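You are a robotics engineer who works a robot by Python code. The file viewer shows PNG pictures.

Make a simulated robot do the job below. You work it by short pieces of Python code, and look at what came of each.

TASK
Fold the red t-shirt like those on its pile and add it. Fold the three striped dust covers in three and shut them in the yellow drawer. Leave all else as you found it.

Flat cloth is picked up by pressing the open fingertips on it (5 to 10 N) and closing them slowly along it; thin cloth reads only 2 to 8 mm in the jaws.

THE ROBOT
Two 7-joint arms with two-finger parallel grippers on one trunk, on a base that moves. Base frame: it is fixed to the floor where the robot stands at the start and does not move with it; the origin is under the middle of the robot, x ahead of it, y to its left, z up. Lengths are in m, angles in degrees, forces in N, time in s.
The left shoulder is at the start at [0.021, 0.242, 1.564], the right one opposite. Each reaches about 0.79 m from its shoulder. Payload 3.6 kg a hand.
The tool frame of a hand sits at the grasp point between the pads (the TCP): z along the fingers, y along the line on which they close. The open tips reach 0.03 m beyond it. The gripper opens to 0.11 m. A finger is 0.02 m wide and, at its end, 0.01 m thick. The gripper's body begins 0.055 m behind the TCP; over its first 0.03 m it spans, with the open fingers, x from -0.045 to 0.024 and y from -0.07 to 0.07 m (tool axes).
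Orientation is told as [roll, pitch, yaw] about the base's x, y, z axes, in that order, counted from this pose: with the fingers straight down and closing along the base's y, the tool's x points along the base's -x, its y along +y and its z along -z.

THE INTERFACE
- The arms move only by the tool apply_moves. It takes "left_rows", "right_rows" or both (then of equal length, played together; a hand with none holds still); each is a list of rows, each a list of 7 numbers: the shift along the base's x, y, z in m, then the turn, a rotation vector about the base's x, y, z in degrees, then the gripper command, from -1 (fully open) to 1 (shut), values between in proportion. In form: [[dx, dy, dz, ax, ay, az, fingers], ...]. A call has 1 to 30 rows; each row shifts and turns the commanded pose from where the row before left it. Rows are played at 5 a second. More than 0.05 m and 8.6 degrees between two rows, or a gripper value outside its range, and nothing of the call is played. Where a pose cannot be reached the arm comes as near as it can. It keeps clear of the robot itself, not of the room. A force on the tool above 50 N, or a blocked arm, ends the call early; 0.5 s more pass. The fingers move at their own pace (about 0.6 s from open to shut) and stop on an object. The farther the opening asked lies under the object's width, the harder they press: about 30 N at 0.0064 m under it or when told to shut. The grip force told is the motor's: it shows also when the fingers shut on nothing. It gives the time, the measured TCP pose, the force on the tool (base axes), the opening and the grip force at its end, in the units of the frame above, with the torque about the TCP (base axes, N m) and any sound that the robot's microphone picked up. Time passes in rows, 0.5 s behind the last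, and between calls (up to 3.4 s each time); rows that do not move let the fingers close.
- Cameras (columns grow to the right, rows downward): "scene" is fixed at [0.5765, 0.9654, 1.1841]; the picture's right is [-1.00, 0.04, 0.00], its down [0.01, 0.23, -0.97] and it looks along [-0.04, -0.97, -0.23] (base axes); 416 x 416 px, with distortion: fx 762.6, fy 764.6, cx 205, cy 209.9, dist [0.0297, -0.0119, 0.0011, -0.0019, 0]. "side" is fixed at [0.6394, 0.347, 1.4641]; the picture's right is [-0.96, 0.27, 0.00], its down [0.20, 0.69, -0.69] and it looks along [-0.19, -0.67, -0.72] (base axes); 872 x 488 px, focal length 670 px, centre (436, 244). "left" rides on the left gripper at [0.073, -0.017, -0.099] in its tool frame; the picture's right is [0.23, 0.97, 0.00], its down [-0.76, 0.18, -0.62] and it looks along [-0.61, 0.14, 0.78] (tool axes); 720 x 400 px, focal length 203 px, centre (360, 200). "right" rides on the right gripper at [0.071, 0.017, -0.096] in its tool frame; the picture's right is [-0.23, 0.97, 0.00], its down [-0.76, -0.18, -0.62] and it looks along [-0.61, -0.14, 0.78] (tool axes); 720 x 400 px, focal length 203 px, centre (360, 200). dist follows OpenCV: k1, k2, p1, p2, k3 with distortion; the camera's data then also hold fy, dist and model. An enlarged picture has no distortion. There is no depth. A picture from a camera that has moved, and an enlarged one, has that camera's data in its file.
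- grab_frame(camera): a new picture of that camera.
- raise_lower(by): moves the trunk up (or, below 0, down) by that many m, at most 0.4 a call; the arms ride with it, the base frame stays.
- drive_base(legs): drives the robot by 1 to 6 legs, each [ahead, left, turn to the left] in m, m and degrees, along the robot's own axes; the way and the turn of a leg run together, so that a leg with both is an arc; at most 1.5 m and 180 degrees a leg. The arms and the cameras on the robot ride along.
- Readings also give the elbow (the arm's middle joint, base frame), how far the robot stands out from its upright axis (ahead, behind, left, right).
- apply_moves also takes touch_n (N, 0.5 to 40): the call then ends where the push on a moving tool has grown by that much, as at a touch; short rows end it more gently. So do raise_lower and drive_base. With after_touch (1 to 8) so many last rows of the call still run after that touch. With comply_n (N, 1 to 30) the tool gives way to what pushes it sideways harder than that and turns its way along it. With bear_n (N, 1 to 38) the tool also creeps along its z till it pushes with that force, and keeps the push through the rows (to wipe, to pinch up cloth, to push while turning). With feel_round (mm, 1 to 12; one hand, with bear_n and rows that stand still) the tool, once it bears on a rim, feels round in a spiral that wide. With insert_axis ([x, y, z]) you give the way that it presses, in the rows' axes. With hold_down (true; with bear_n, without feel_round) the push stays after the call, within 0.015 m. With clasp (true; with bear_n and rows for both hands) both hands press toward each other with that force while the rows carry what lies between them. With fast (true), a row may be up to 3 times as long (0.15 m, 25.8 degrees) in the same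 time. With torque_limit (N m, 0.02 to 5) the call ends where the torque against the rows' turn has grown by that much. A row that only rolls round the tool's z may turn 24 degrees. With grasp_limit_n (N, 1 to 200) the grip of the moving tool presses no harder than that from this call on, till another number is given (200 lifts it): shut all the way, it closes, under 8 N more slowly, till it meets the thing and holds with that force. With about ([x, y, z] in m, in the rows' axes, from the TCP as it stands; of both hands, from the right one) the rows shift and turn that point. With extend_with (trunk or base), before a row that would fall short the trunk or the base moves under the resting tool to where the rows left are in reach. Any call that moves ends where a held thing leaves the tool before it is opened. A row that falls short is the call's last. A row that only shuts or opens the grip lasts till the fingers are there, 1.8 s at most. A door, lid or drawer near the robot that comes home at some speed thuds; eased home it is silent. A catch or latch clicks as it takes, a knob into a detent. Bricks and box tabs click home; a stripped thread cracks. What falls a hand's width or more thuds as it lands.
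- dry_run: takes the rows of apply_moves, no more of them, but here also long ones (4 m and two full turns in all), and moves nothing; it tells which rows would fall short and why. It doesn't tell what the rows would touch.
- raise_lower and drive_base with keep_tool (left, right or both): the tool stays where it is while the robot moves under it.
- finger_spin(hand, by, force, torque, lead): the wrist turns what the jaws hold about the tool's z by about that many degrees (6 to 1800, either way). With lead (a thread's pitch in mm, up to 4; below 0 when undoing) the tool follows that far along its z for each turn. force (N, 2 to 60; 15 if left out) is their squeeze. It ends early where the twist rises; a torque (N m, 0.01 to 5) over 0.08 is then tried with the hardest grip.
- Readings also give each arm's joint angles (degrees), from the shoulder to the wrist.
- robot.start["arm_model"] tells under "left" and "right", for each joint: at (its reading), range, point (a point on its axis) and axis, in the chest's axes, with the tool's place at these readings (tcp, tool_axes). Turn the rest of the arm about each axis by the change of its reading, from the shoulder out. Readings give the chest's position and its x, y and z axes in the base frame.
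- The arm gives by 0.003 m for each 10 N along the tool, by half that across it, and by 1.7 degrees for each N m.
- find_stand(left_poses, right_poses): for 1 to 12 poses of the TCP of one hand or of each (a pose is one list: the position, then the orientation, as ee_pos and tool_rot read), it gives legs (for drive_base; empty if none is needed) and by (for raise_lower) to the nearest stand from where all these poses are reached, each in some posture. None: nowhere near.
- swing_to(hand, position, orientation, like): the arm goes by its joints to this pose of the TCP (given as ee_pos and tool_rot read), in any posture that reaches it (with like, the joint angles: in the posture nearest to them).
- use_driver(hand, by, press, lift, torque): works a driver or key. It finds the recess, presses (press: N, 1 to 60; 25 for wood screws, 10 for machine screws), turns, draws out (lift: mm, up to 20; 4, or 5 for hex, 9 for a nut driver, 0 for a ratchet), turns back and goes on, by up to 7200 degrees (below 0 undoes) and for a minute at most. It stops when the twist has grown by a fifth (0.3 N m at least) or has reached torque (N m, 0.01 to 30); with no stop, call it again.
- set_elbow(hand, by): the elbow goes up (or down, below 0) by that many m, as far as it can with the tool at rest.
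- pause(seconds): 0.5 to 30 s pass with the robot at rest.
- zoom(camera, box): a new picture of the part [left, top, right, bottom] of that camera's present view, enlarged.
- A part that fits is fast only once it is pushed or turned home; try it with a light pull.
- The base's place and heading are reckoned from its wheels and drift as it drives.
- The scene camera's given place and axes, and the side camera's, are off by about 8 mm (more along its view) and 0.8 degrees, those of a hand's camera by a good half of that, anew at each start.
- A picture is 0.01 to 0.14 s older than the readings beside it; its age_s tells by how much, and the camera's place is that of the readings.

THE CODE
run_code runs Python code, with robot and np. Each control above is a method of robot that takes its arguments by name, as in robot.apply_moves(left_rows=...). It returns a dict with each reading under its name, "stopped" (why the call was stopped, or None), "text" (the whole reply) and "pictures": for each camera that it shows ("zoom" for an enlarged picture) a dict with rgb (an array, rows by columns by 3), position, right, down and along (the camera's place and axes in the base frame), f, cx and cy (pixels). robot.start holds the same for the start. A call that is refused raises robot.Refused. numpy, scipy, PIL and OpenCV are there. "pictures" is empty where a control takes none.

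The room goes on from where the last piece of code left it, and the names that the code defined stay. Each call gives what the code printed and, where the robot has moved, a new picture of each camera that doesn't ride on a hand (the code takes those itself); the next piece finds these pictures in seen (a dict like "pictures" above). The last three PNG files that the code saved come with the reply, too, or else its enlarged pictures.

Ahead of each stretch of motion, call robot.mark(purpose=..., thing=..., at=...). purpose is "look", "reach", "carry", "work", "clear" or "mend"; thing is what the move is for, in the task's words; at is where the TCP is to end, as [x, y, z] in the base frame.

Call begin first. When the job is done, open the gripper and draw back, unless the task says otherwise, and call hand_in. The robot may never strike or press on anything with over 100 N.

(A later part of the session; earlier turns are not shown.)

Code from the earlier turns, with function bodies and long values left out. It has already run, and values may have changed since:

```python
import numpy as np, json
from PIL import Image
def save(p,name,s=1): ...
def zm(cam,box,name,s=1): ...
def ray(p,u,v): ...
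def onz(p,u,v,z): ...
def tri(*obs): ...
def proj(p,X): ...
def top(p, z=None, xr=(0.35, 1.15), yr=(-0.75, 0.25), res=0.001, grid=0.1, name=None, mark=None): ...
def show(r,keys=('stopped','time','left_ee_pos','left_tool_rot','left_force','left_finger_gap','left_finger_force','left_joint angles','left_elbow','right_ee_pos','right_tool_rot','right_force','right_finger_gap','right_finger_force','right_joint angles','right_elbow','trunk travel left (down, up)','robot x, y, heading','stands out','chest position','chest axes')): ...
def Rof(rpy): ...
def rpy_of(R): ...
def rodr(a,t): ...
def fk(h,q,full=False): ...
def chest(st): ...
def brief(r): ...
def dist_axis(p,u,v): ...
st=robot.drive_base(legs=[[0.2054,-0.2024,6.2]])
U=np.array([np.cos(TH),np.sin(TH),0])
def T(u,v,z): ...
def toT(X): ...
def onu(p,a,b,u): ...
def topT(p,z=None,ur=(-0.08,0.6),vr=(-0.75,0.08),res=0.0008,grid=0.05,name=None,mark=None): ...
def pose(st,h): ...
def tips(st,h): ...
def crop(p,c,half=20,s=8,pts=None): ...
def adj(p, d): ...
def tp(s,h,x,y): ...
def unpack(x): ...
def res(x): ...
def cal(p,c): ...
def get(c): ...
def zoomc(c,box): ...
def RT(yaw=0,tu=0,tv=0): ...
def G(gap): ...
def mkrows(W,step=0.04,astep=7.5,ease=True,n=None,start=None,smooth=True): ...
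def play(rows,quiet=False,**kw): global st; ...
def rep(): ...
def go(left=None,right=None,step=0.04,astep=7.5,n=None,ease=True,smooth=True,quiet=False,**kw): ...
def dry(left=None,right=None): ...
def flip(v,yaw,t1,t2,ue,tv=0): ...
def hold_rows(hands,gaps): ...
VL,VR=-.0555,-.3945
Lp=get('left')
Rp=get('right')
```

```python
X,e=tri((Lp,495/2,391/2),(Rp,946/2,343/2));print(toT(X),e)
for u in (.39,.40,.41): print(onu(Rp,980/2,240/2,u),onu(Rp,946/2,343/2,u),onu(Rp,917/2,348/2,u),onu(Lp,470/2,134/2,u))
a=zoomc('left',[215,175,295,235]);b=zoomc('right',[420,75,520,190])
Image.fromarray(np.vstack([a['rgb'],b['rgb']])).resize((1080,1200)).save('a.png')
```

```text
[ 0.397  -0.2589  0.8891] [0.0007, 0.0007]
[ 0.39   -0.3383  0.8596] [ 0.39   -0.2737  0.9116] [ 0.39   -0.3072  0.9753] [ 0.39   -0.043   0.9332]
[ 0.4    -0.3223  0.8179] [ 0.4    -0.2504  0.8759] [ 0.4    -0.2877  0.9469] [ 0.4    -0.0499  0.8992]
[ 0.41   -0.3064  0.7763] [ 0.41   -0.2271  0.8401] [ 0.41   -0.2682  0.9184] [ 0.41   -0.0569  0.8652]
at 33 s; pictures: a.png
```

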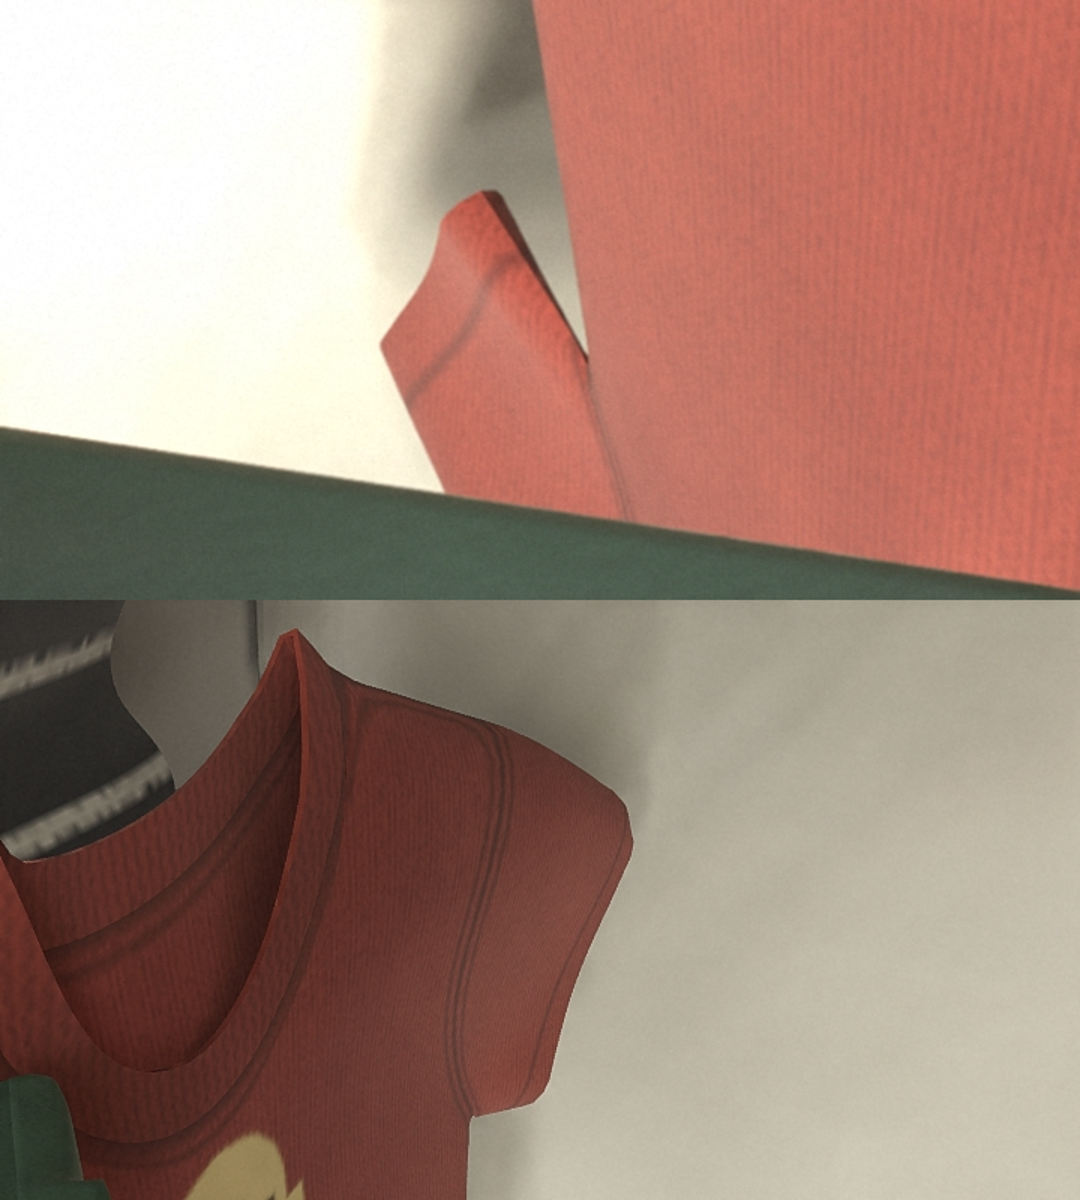

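```python
def ft(u,v,z,yaw,tu=0,tv=0,g=None):
    R=RT(yaw,tu,tv);return (T(u,v,z)-0.03*R[:,2],R,g)
pts=[(.393,1.094,41),(.35,1.066,39),(.295,1.02,35),(.20,.928,27),(.125,.852,22),(.086,.811,19)]
WL=[ft(u,VL+.004,z,-90,t) for u,z,t in pts];WR=[ft(u,VR+.004,z+.004,90,t) for u,z,t in pts]
dry(WL,WR)
robot.mark(purpose='work',thing='red t-shirt',at=WL[-1][0].tolist())
go(WL,WR,step=0.022)
Lp=get('left');Rp=get('right');save(Lp,'l.png',2);save(Rp,'r.png',2)
```

```text
every row is in reach
t=38.2 stopped=None
 L pos=[0.5052, 0.0521, 0.8392] rot=[18.9, 0.0, -83.8] F=[0.0, 0.0, 0.1] gap=0.0042 gf=28.9 q=[54.2, 59.6, -91.3, 141.0, 56.8, -98.6, 26.9] elbow=[0.3651, 0.319, 1.0719]
 R pos=[0.5427, -0.2858, 0.8443] rot=[-18.8, -0.1, 96.3] F=[0.4, -0.1, -0.8] gap=0.0046 gf=29.9 q=[59.5, 38.5, -95.7, 136.4, 68.0, -115.9, 46.2] elbow=[0.535, -0.5772, 1.034]
 base=[0.22, -0.1994, 6.3] chest=[0.2681, -0.1909, 1.2015] cx=[0.9851, 0.107, -0.1349] trunk=[-0.315, 0.448] out=[0.35, 0.31, 0.56, 0.48]
  !! left joints allow a turn about the tool's z of: [220.0, -210.0]
  !! right joints allow a turn about the tool's z of: [190.0, -240.0]
 T: L [ 0.0751 -0.0513  0.8392] R [ 0.0759 -0.3913  0.8443]
at 38 s; pictures: scene, side, l.png, r.png
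```

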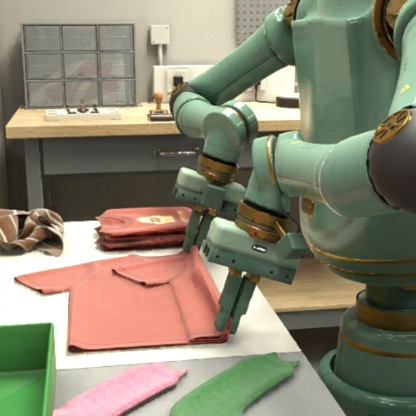

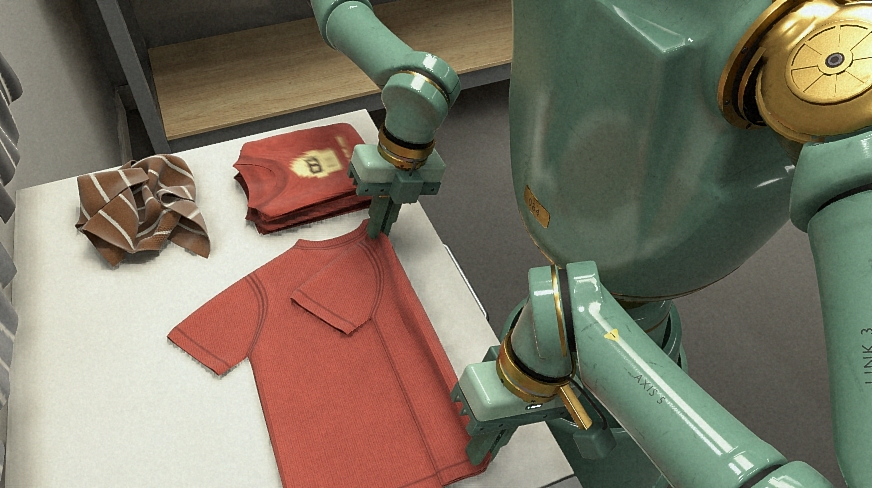

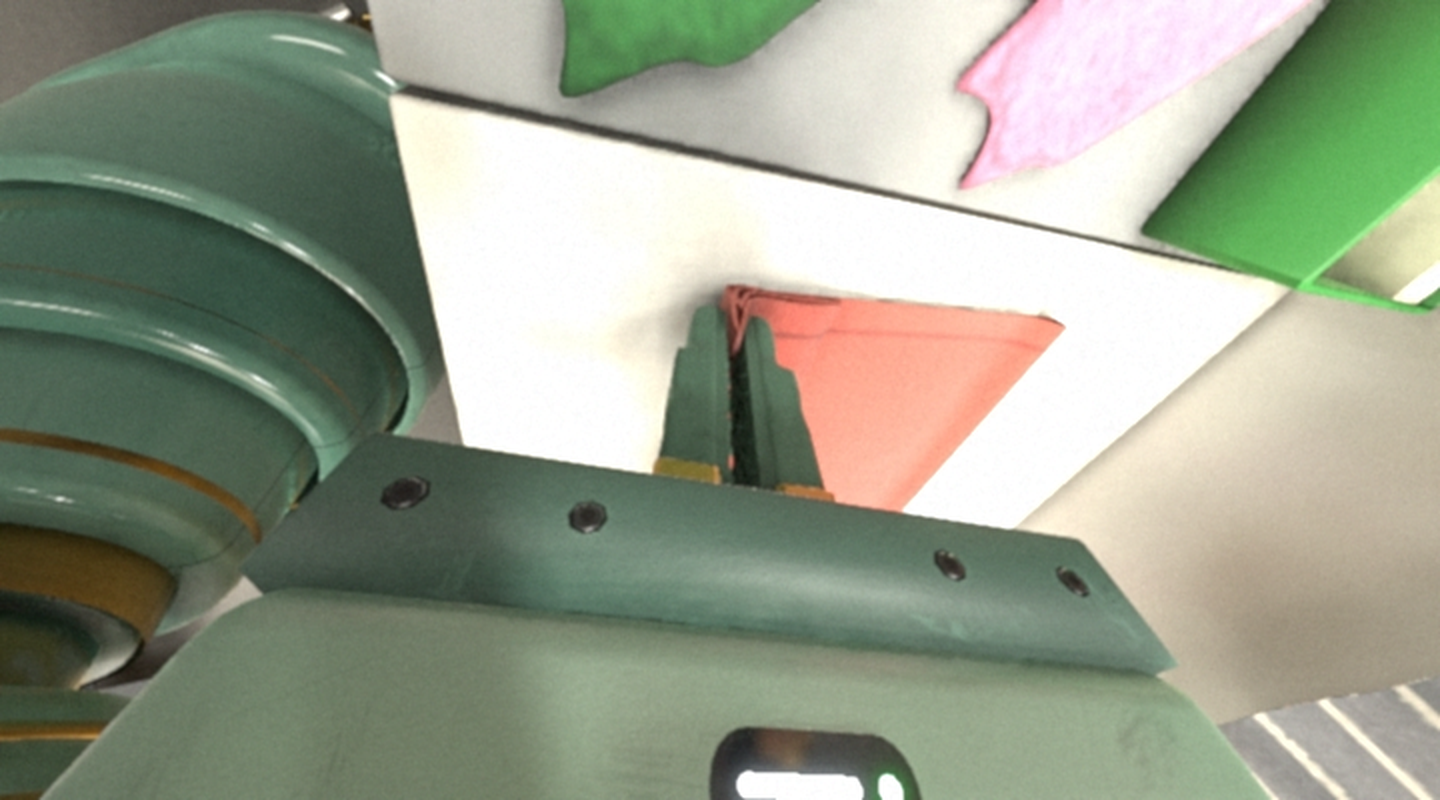

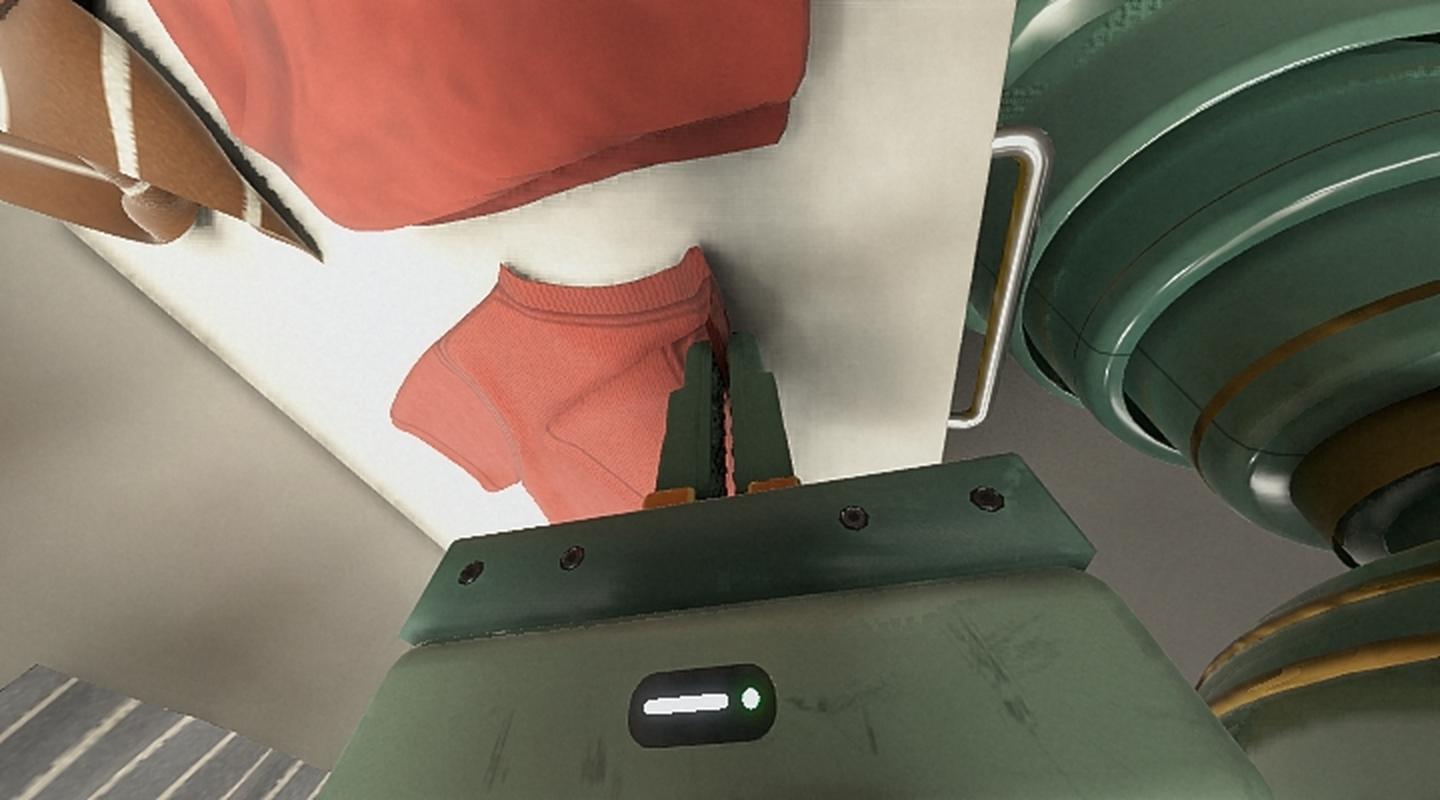

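```python
robot.mark(purpose='clear',thing='red t-shirt',at=T(.09,-.05,.90).tolist())
go(left=[(T(.074,-.051,.841),None,G(.022)),(T(.070,-.051,.850),RT(-90,17),G(.04))],right=[(T(.075,-.391,.846),None,G(.022)),(T(.071,-.391,.855),RT(90,17),G(.04))],n=2,quiet=True)
go(left=[(T(.068,-.051,.875),RT(-90,10),None),(T(.10,-.05,.91),RT(-90,3),G(.045))],right=[(T(.069,-.391,.88),RT(90,10),None),(T(.10,-.385,.915),RT(90,3),G(.045))],step=0.025)
Sp=get('side');Lp=get('left');Rp=get('right')
topT(Sp,z=0.804,name='t1.png',ur=(0.0,0.45),vr=(-0.5,0.02),res=0.0005)
a=topT(Lp,z=0.804,ur=(0.0,0.45),vr=(-0.25,0.02),res=0.0005);b=topT(Rp,z=0.804,ur=(0.0,0.45),vr=(-0.5,-0.23),res=0.0005)
Image.fromarray(np.hstack([a,b])).save('t2.png')
zm('scene',[10,240,250,360],'z.png',2)
```

```text
t=40.8 stopped=None
 L pos=[0.5304, 0.0558, 0.9102] rot=[3.1, -0.2, -83.9] F=[-0.5, 0.2, 0.2] gap=0.0462 gf=0.0 q=[71.2, 58.5, -83.8, 136.7, 99.3, -106.5, 21.5] elbow=[0.403, 0.3188, 1.1179]
 R pos=[0.5668, -0.2766, 0.9146] rot=[-2.7, -0.1, 96.0] F=[0.3, 0.0, -0.4] gap=0.0434 gf=0.1 q=[74.1, 37.2, -86.2, 131.2, 104.7, -115.8, 41.2] elbow=[0.5752, -0.5669, 1.094]
 base=[0.22, -0.1995, 6.3] chest=[0.2683, -0.1907, 1.2014] cx=[0.985, 0.107, -0.1351] trunk=[-0.315, 0.448] out=[0.39, 0.31, 0.56, 0.47]
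  !! left joints allow a turn about the tool's z of: [190.0, -150.0]
  !! right joints allow a turn about the tool's z of: [130.0, -230.0]
 T: L [ 0.1005 -0.0504  0.9102] R [ 0.1008 -0.3847  0.9146]
at 41 s; pictures: scene, side, t1.png, t2.png, z.png
```

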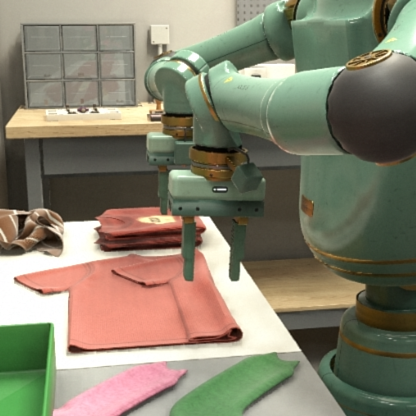

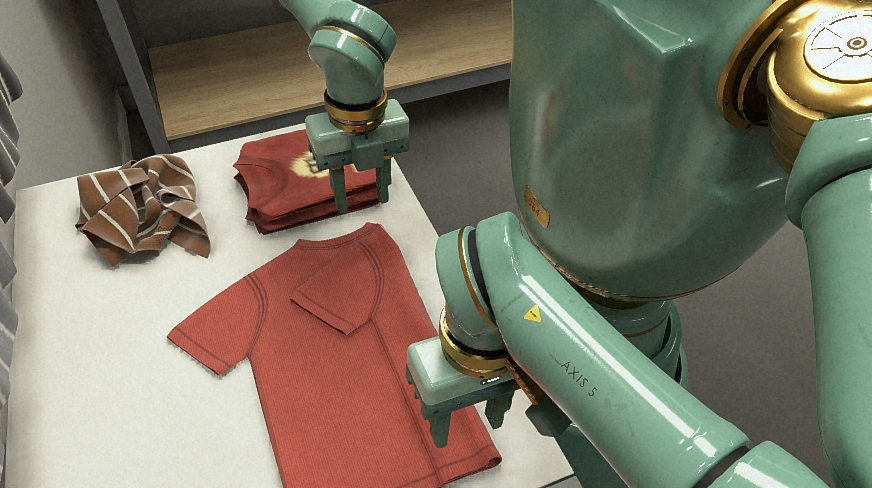

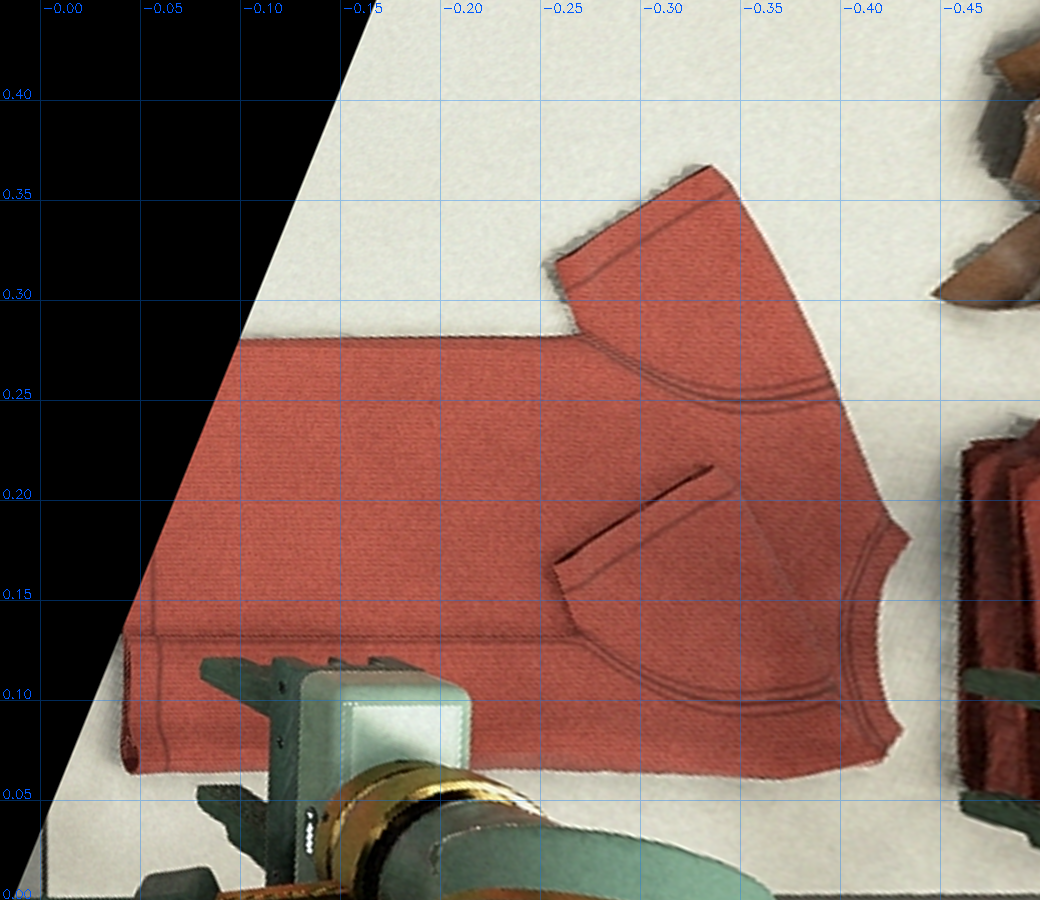

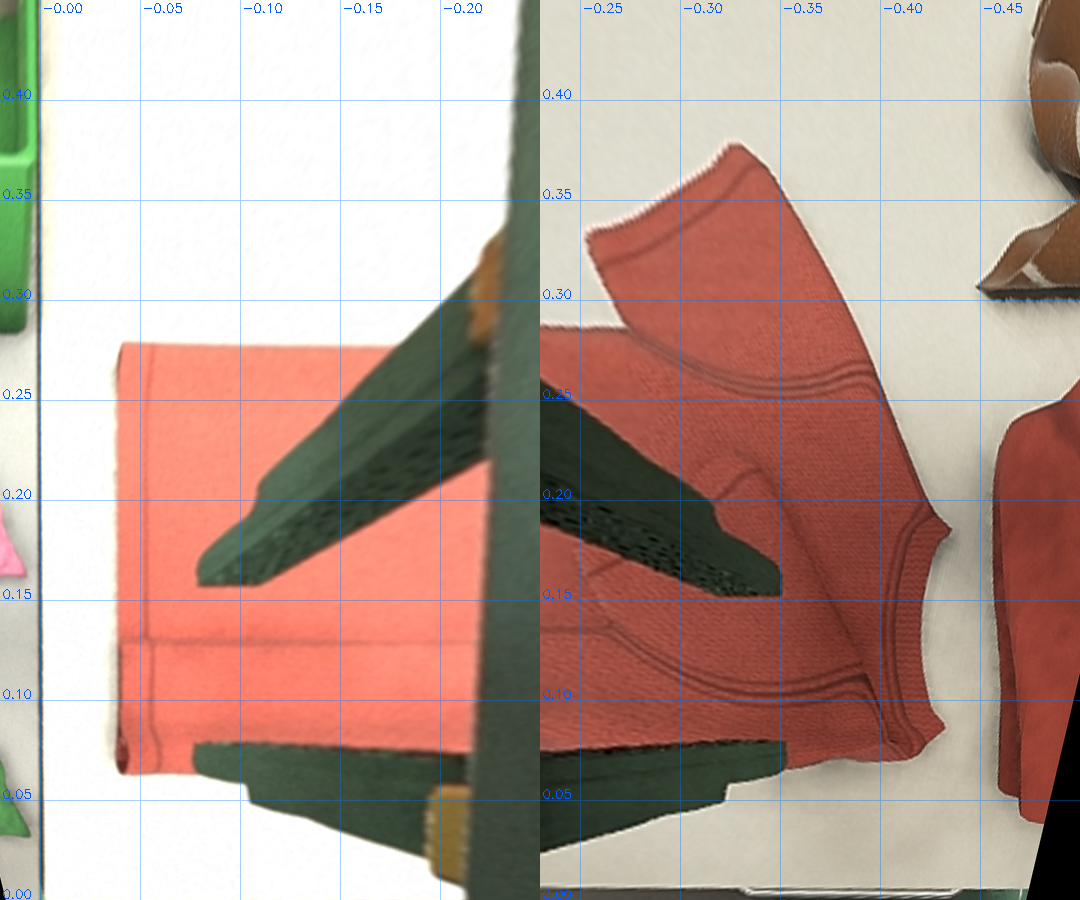

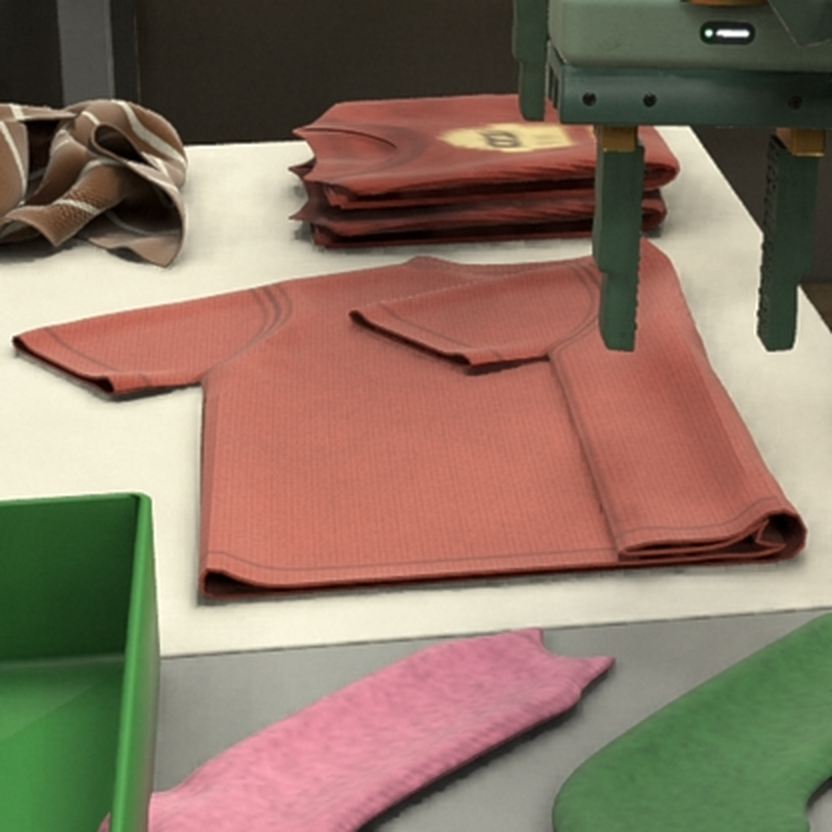

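```python
def pinch(spec,N=7,k=5,pre=4):
    # spec: {hand:(opening, shift vector during closing)}
    rows={}
    for h,(w,sh) in spec.items():
        r=[[0,0,0,0,0,0,G(w)] for _ in range(pre)];last=w;sh=np.asarray(sh,float);tot=w-0.004
        for g in list(np.linspace(w,0.014,k+1)[1:])+[0.004]:
            r.append(list(sh*(last-g)/tot)+[0,0,0,G(g) if g>0.005 else 1.0]);last=g
        r+=[[0,0,0,0,0,0,1.0]]
        rows[h+'_rows']=np.array(r).round(5).tolist()
    return play(rows,bear_n=N)
robot.mark(purpose='reach',thing='red t-shirt',at=T(.271,-.056,.834).tolist())
go(left=[(T(.245,-.055,.885),RT(-90),G(.04)),(T(.271,-.056,.850),RT(-90),G(.04)),(T(.271,-.056,.835),RT(-90),G(.04))],
   right=[(T(.31,-.33,.89),RT(90),G(.046)),(T(.347,-.316,.854),RT(90),G(.046)),(T(.347,-.316,.838),RT(90),G(.046))],step=0.035)
def handtop(z=0.803,half=0.1,name='t.png',hands=('left','right'),res=0.0004):
    ims=[];ps=[]
    for h in hands:
        P=get(h);c=toT(np.array(st[h+'_ee_pos']));ps.append(P)
        ims.append(topT(P,z=z,ur=(c[0]-half,c[0]+half-1e-6),vr=(c[1]-half,c[1]+half-1e-6),res=res,mark=toT(tips(st,h))))
    m=min(i.shape[0] for i in ims);Image.fromarray(np.hstack([i[:m] for i in ims])).save(name);return ps
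Lp,Rp=handtop()
```

```text
t=43.4 stopped=None
 L pos=[0.7011, 0.0691, 0.8345] rot=[-0.3, 0.1, -83.7] F=[0.2, -0.1, 0.4] gap=0.0402 gf=0.0 q=[68.8, 37.6, -78.8, 87.7, 98.1, -99.1, -10.1] elbow=[0.476, 0.244, 1.075]
 R pos=[0.8041, -0.1819, 0.8378] rot=[0.1, 0.1, 96.0] F=[0.3, -0.2, 0.1] gap=0.0466 gf=0.0 q=[73.0, 1.8, -73.9, 46.4, 92.9, -100.5, -16.1] elbow=[0.597, -0.38, 1.075]
 base=[0.22, -0.1995, 6.3] chest=[0.2687, -0.1905, 1.2011] cx=[0.985, 0.107, -0.1357] trunk=[-0.315, 0.448] out=[0.64, 0.31, 0.48, 0.3]
  !! left joints allow a turn about the tool's z of: [160.0, -180.0]
  !! right joints allow a turn about the tool's z of: [190.0, -150.0]
 T: L [ 0.2717 -0.0556  0.8345] R [ 0.347  -0.3162  0.8378]
at 43 s; pictures: scene, side, t.png
```

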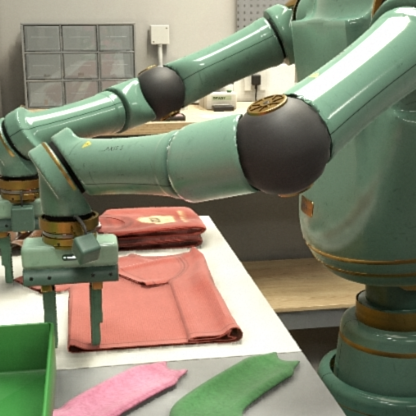

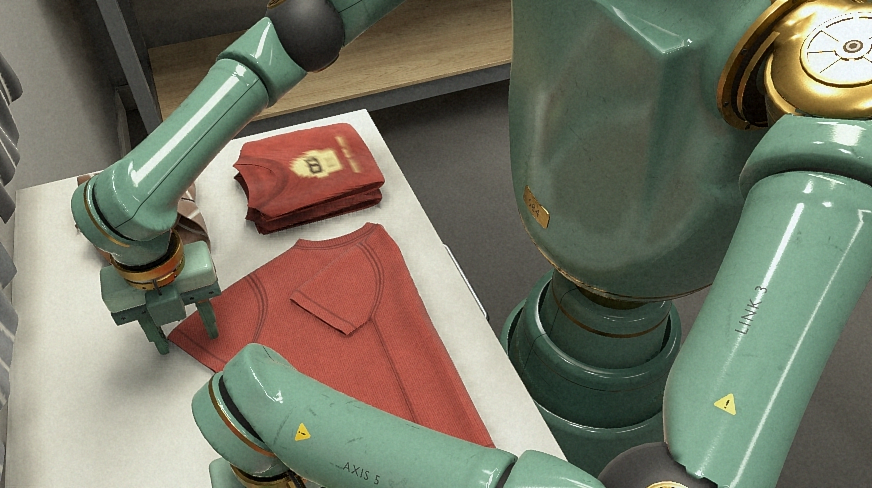

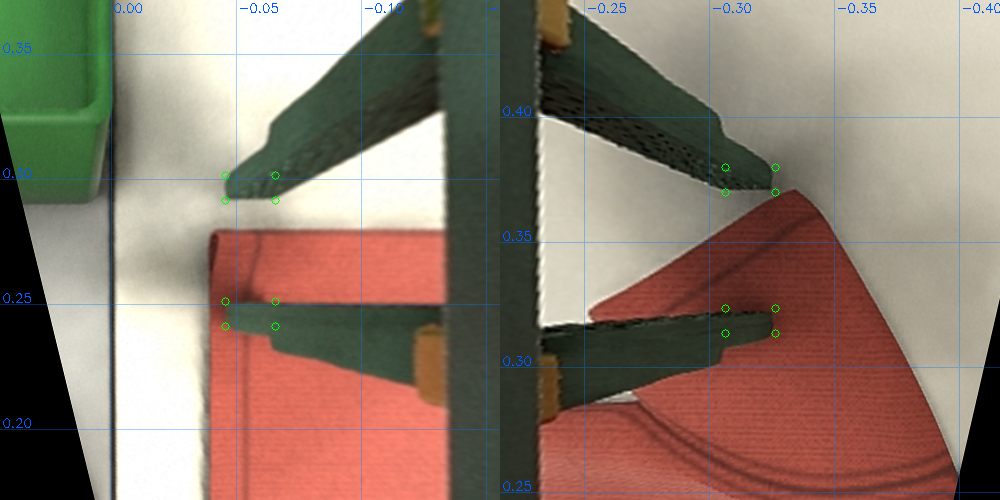

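```python
pinch({'left':(.04,-.018*U),'right':(.046,-.021*U)},N=6)
def tipzoom(name='a.png',hands=('left','right')):
    ims=[zoomc(h,[310,115,430,205] if h=='left' else [300,130,420,220])['rgb'] for h in hands]
    Image.fromarray(np.vstack(ims)).resize((1080,600*len(ims))).save(name)
tipzoom()
```

```text
t=46.0 stopped=None
 L pos=[0.6833, 0.0668, 0.8301] rot=[-0.2, -0.1, -83.7] F=[1.6, 0.3, 5.9] gap=0.0043 gf=5.2 q=[67.4, 39.6, -79.3, 92.1, 96.8, -98.4, -7.8] elbow=[0.4669, 0.2521, 1.073]
 R pos=[0.7833, -0.184, 0.8345] rot=[-0.6, 0.0, 96.1] F=[1.4, -0.1, 5.3] gap=0.003 gf=29.0 q=[71.0, 6.0, -74.9, 56.9, 92.6, -101.9, -9.6] elbow=[0.5952, -0.4032, 1.0641]
 base=[0.22, -0.1995, 6.3] chest=[0.268, -0.1908, 1.2012] cx=[0.985, 0.107, -0.135] trunk=[-0.315, 0.448] out=[0.62, 0.31, 0.49, 0.32]
  !! left joints allow a turn about the tool's z of: [160.0, -180.0]
  !! right joints allow a turn about the tool's z of: [180.0, -160.0]
 T: L [ 0.2537 -0.0559  0.8301] R [ 0.3261 -0.3161  0.8345]
at 46 s; pictures: scene, side, a.png
```

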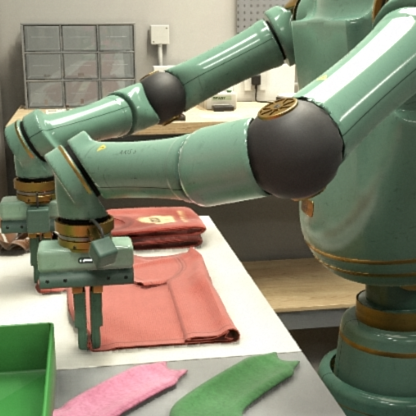

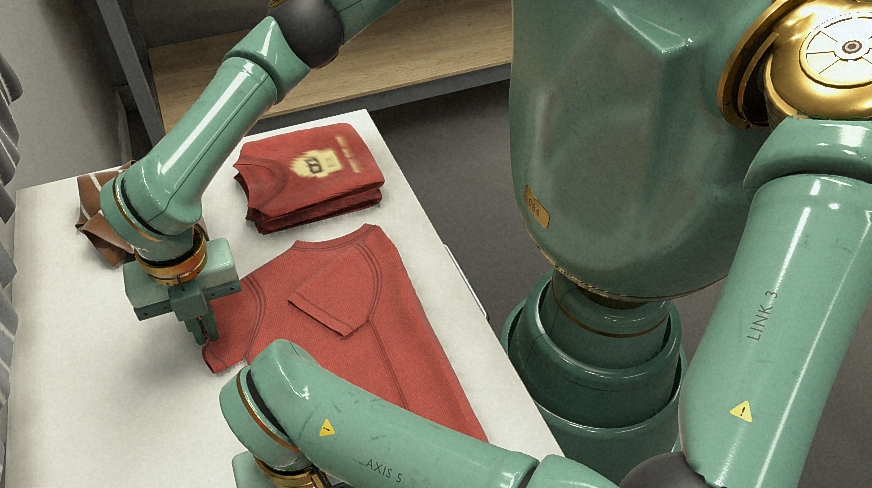

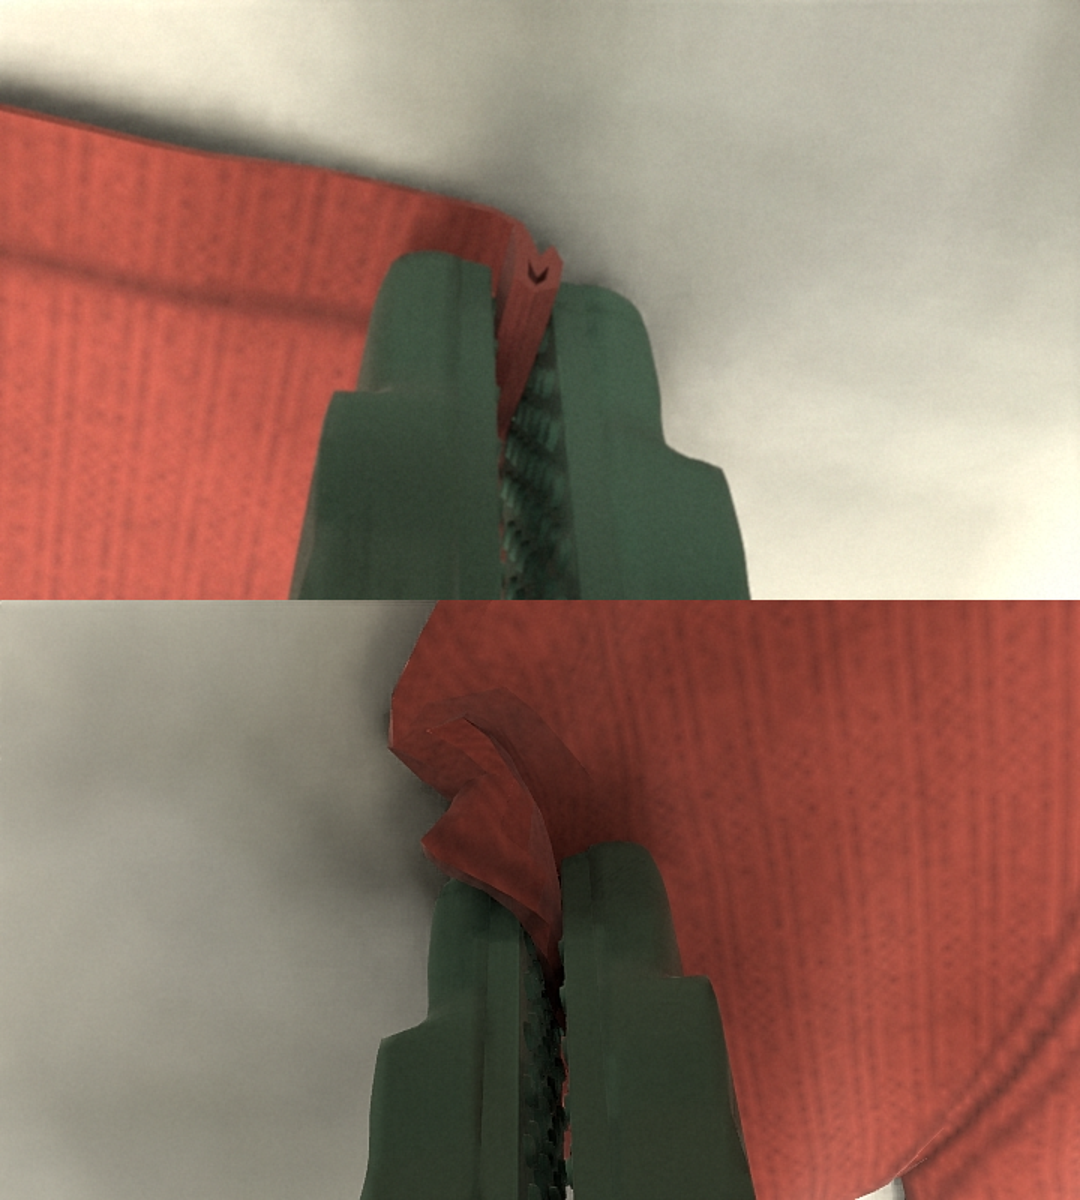

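```python
play(hold_rows(('left',),[0,0]),grasp_limit_n=25,quiet=True);print(st['left_finger_gap'],st['left_finger_force'])
WL=[];WR=[]
for ph in (25,55,90,120,150,180):
    c,s=np.cos(np.radians(ph)),np.sin(np.radians(ph));f=ph/180
    WL.append(ft(.2275+.0265*c-.003*s,-.056,.801+.028*s+.016*f,-90,35*f))
    WR.append(ft(.231+.095*c,-.316,.805+.085*s+.016*f,90,30*f))
dry(WL,WR)
robot.mark(purpose='work',thing='red t-shirt',at=WR[-1][0].tolist())
go(WL,WR,step=0.02)
Sp=get('side');topT(Sp,z=0.808,name='t1.png',ur=(0.0,0.35),vr=(-0.5,0.02),res=0.0005)
zm('scene',[10,240,250,360],'z.png',2);tipzoom()
```

```text
0.0031 30.0
every row is in reach
t=50.3 stopped=None
 L pos=[0.6132, 0.0593, 0.8391] rot=[34.9, 0.0, -83.7] F=[0.1, 0.4, -0.2] gap=0.0031 gf=30.0 q=[51.8, 54.2, -83.4, 127.6, 41.3, -89.2, 18.3] elbow=[0.381, 0.3021, 1.0539]
 R pos=[0.5784, -0.2069, 0.8441] rot=[-29.4, 0.2, 96.3] F=[0.6, -1.0, -1.0] gap=0.003 gf=29.1 q=[64.0, 22.2, -100.2, 124.3, 63.9, -120.3, 54.1] elbow=[0.5678, -0.4931, 1.029]
 base=[0.22, -0.1995, 6.3] chest=[0.2681, -0.1906, 1.2019] cx=[0.9851, 0.107, -0.1347] trunk=[-0.315, 0.448] out=[0.45, 0.31, 0.54, 0.4]
  !! left joints allow a turn about the tool's z of: [230.0, -230.0]
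  !! right joints allow a turn about the tool's z of: [190.0, -260.0]
 T: L [ 0.1832 -0.0558  0.8391] R [ 0.1199 -0.3167  0.8441]
at 50 s; pictures: scene, side, t1.png, z.png, a.png
```

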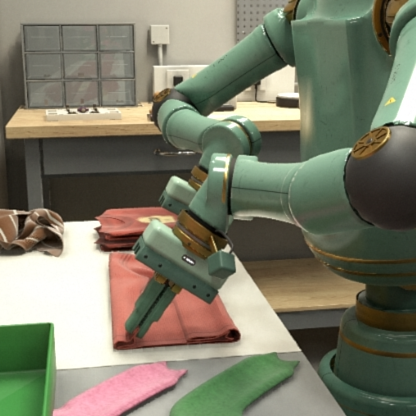

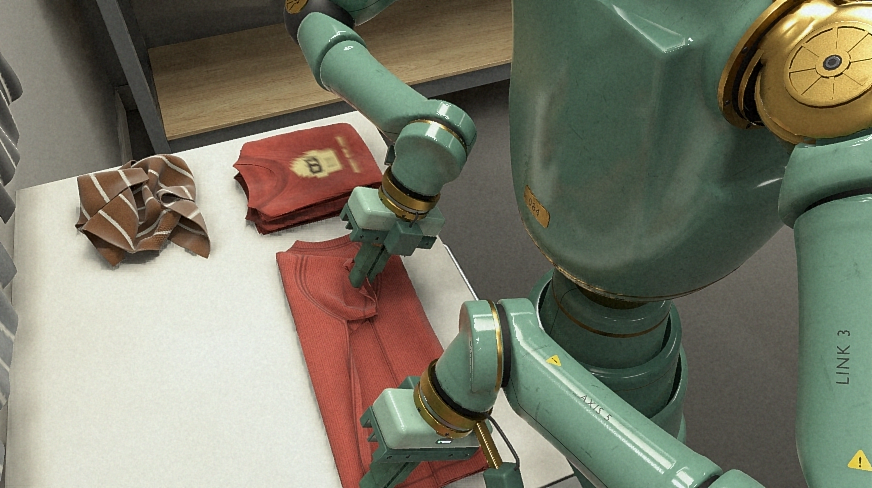

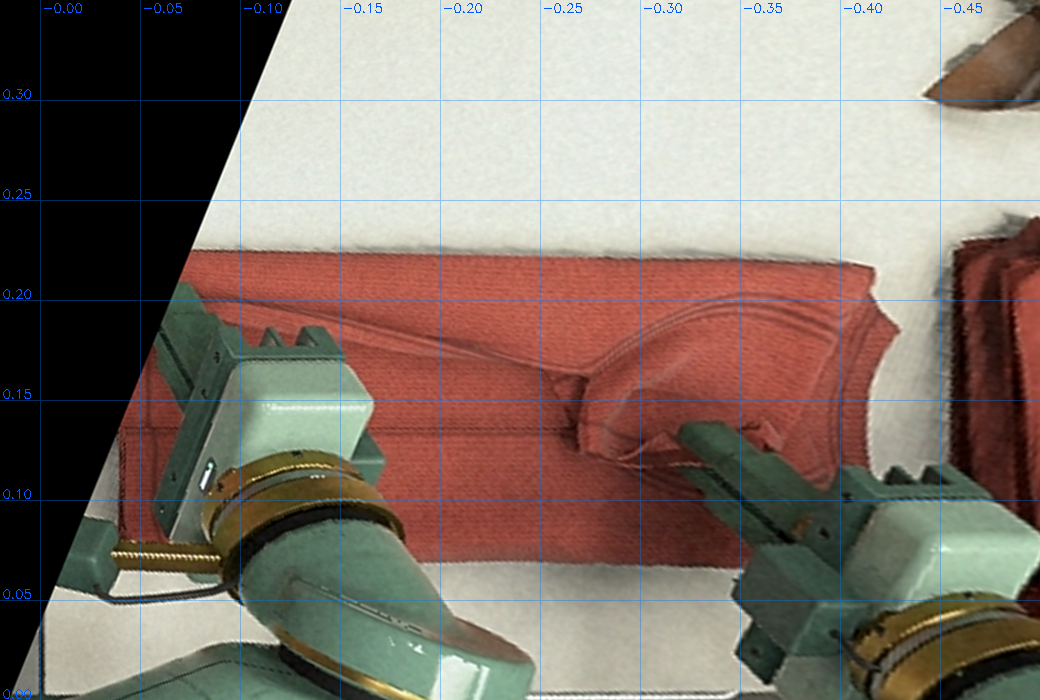

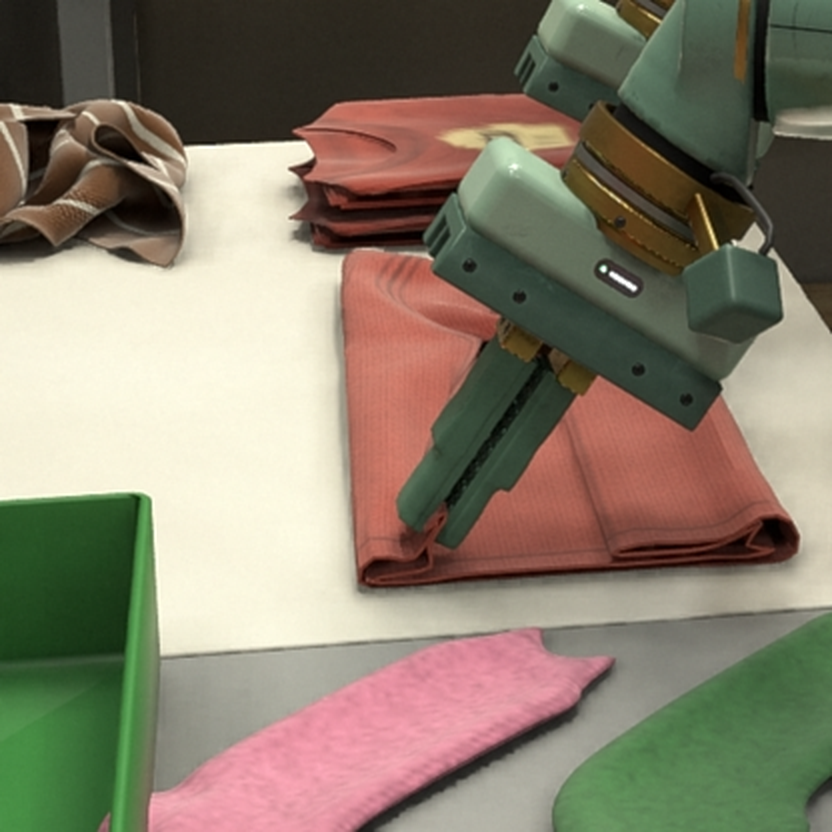

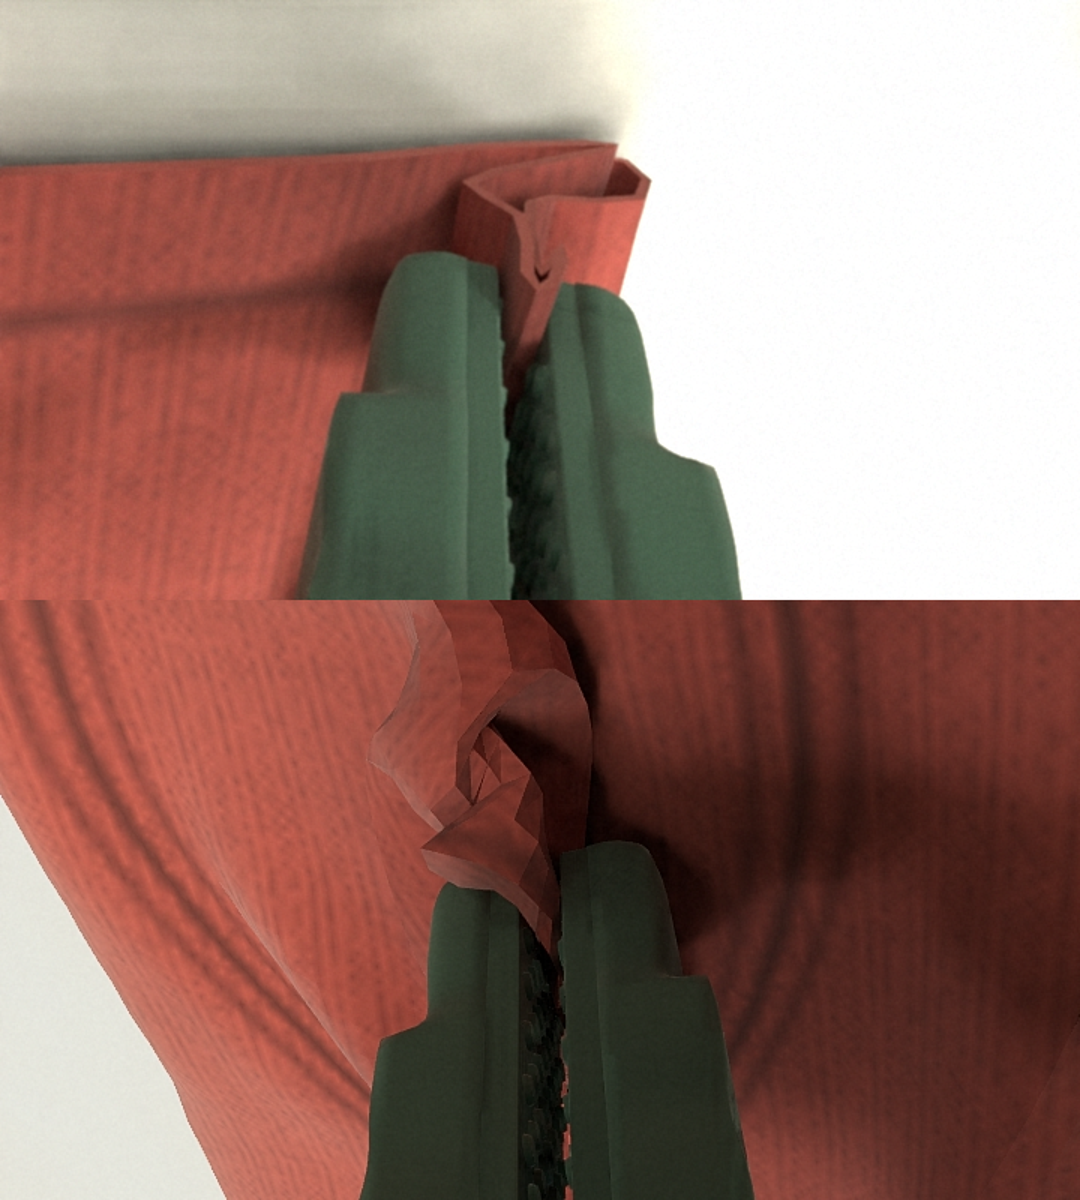

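```python
robot.mark(purpose='clear',thing='red t-shirt',at=T(.13,-.056,.90).tolist())
go(left=[ft(.196,-.056,.820,-90,30,g=G(.022)),ft(.184,-.056,.823,-90,18,g=G(.04)),ft(.160,-.056,.832,-90,8),ft(.14,-.056,.88,-90,0)],
   right=[ft(.131,-.316,.827,90,26,g=G(.022)),ft(.119,-.316,.831,90,16,g=G(.04)),ft(.095,-.316,.840,90,6),ft(.09,-.316,.885,90,0)],step=0.018,astep=6)
Sp=get('side');topT(Sp,z=0.808,name='t1.png',ur=(0.0,0.35),vr=(-0.5,0.02),res=0.0005)
zm('scene',[10,240,250,360],'z.png',2)
Lp=get('left');Rp=get('right')
a=topT(Lp,z=0.808,ur=(0.0,0.3),vr=(-0.25,0.02),res=0.0005);b=topT(Rp,z=0.808,ur=(0.0,0.3),vr=(-0.5,-0.23),res=0.0005)
Image.fromarray(np.hstack([a,b])).save('t2.png')
```

```text
t=52.8 stopped=None
 L pos=[0.5693, 0.0545, 0.9099] rot=[0.2, 0.2, -83.9] F=[0.1, 0.1, 0.1] gap=0.0398 gf=0.2 q=[71.9, 53.5, -81.0, 126.4, 105.5, -108.9, 16.7] elbow=[0.4247, 0.304, 1.113]
 R pos=[0.5483, -0.209, 0.915] rot=[-0.2, 0.2, 96.0] F=[0.0, -0.1, -0.2] gap=0.04 gf=0.2 q=[77.0, 22.9, -89.4, 123.7, 108.4, -116.0, 48.9] elbow=[0.6008, -0.4929, 1.0941]
 base=[0.22, -0.1995, 6.3] chest=[0.2681, -0.1908, 1.2019] cx=[0.9851, 0.107, -0.1346] trunk=[-0.315, 0.448] out=[0.43, 0.31, 0.54, 0.39]
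  !! left joints allow a turn about the tool's z of: [190.0, -160.0]
  !! right joints allow a turn about the tool's z of: [130.0, -240.0]
 T: L [ 0.1391 -0.0558  0.9099] R [ 0.0897 -0.3155  0.915 ]
at 53 s; pictures: scene, side, t1.png, z.png, t2.png
```

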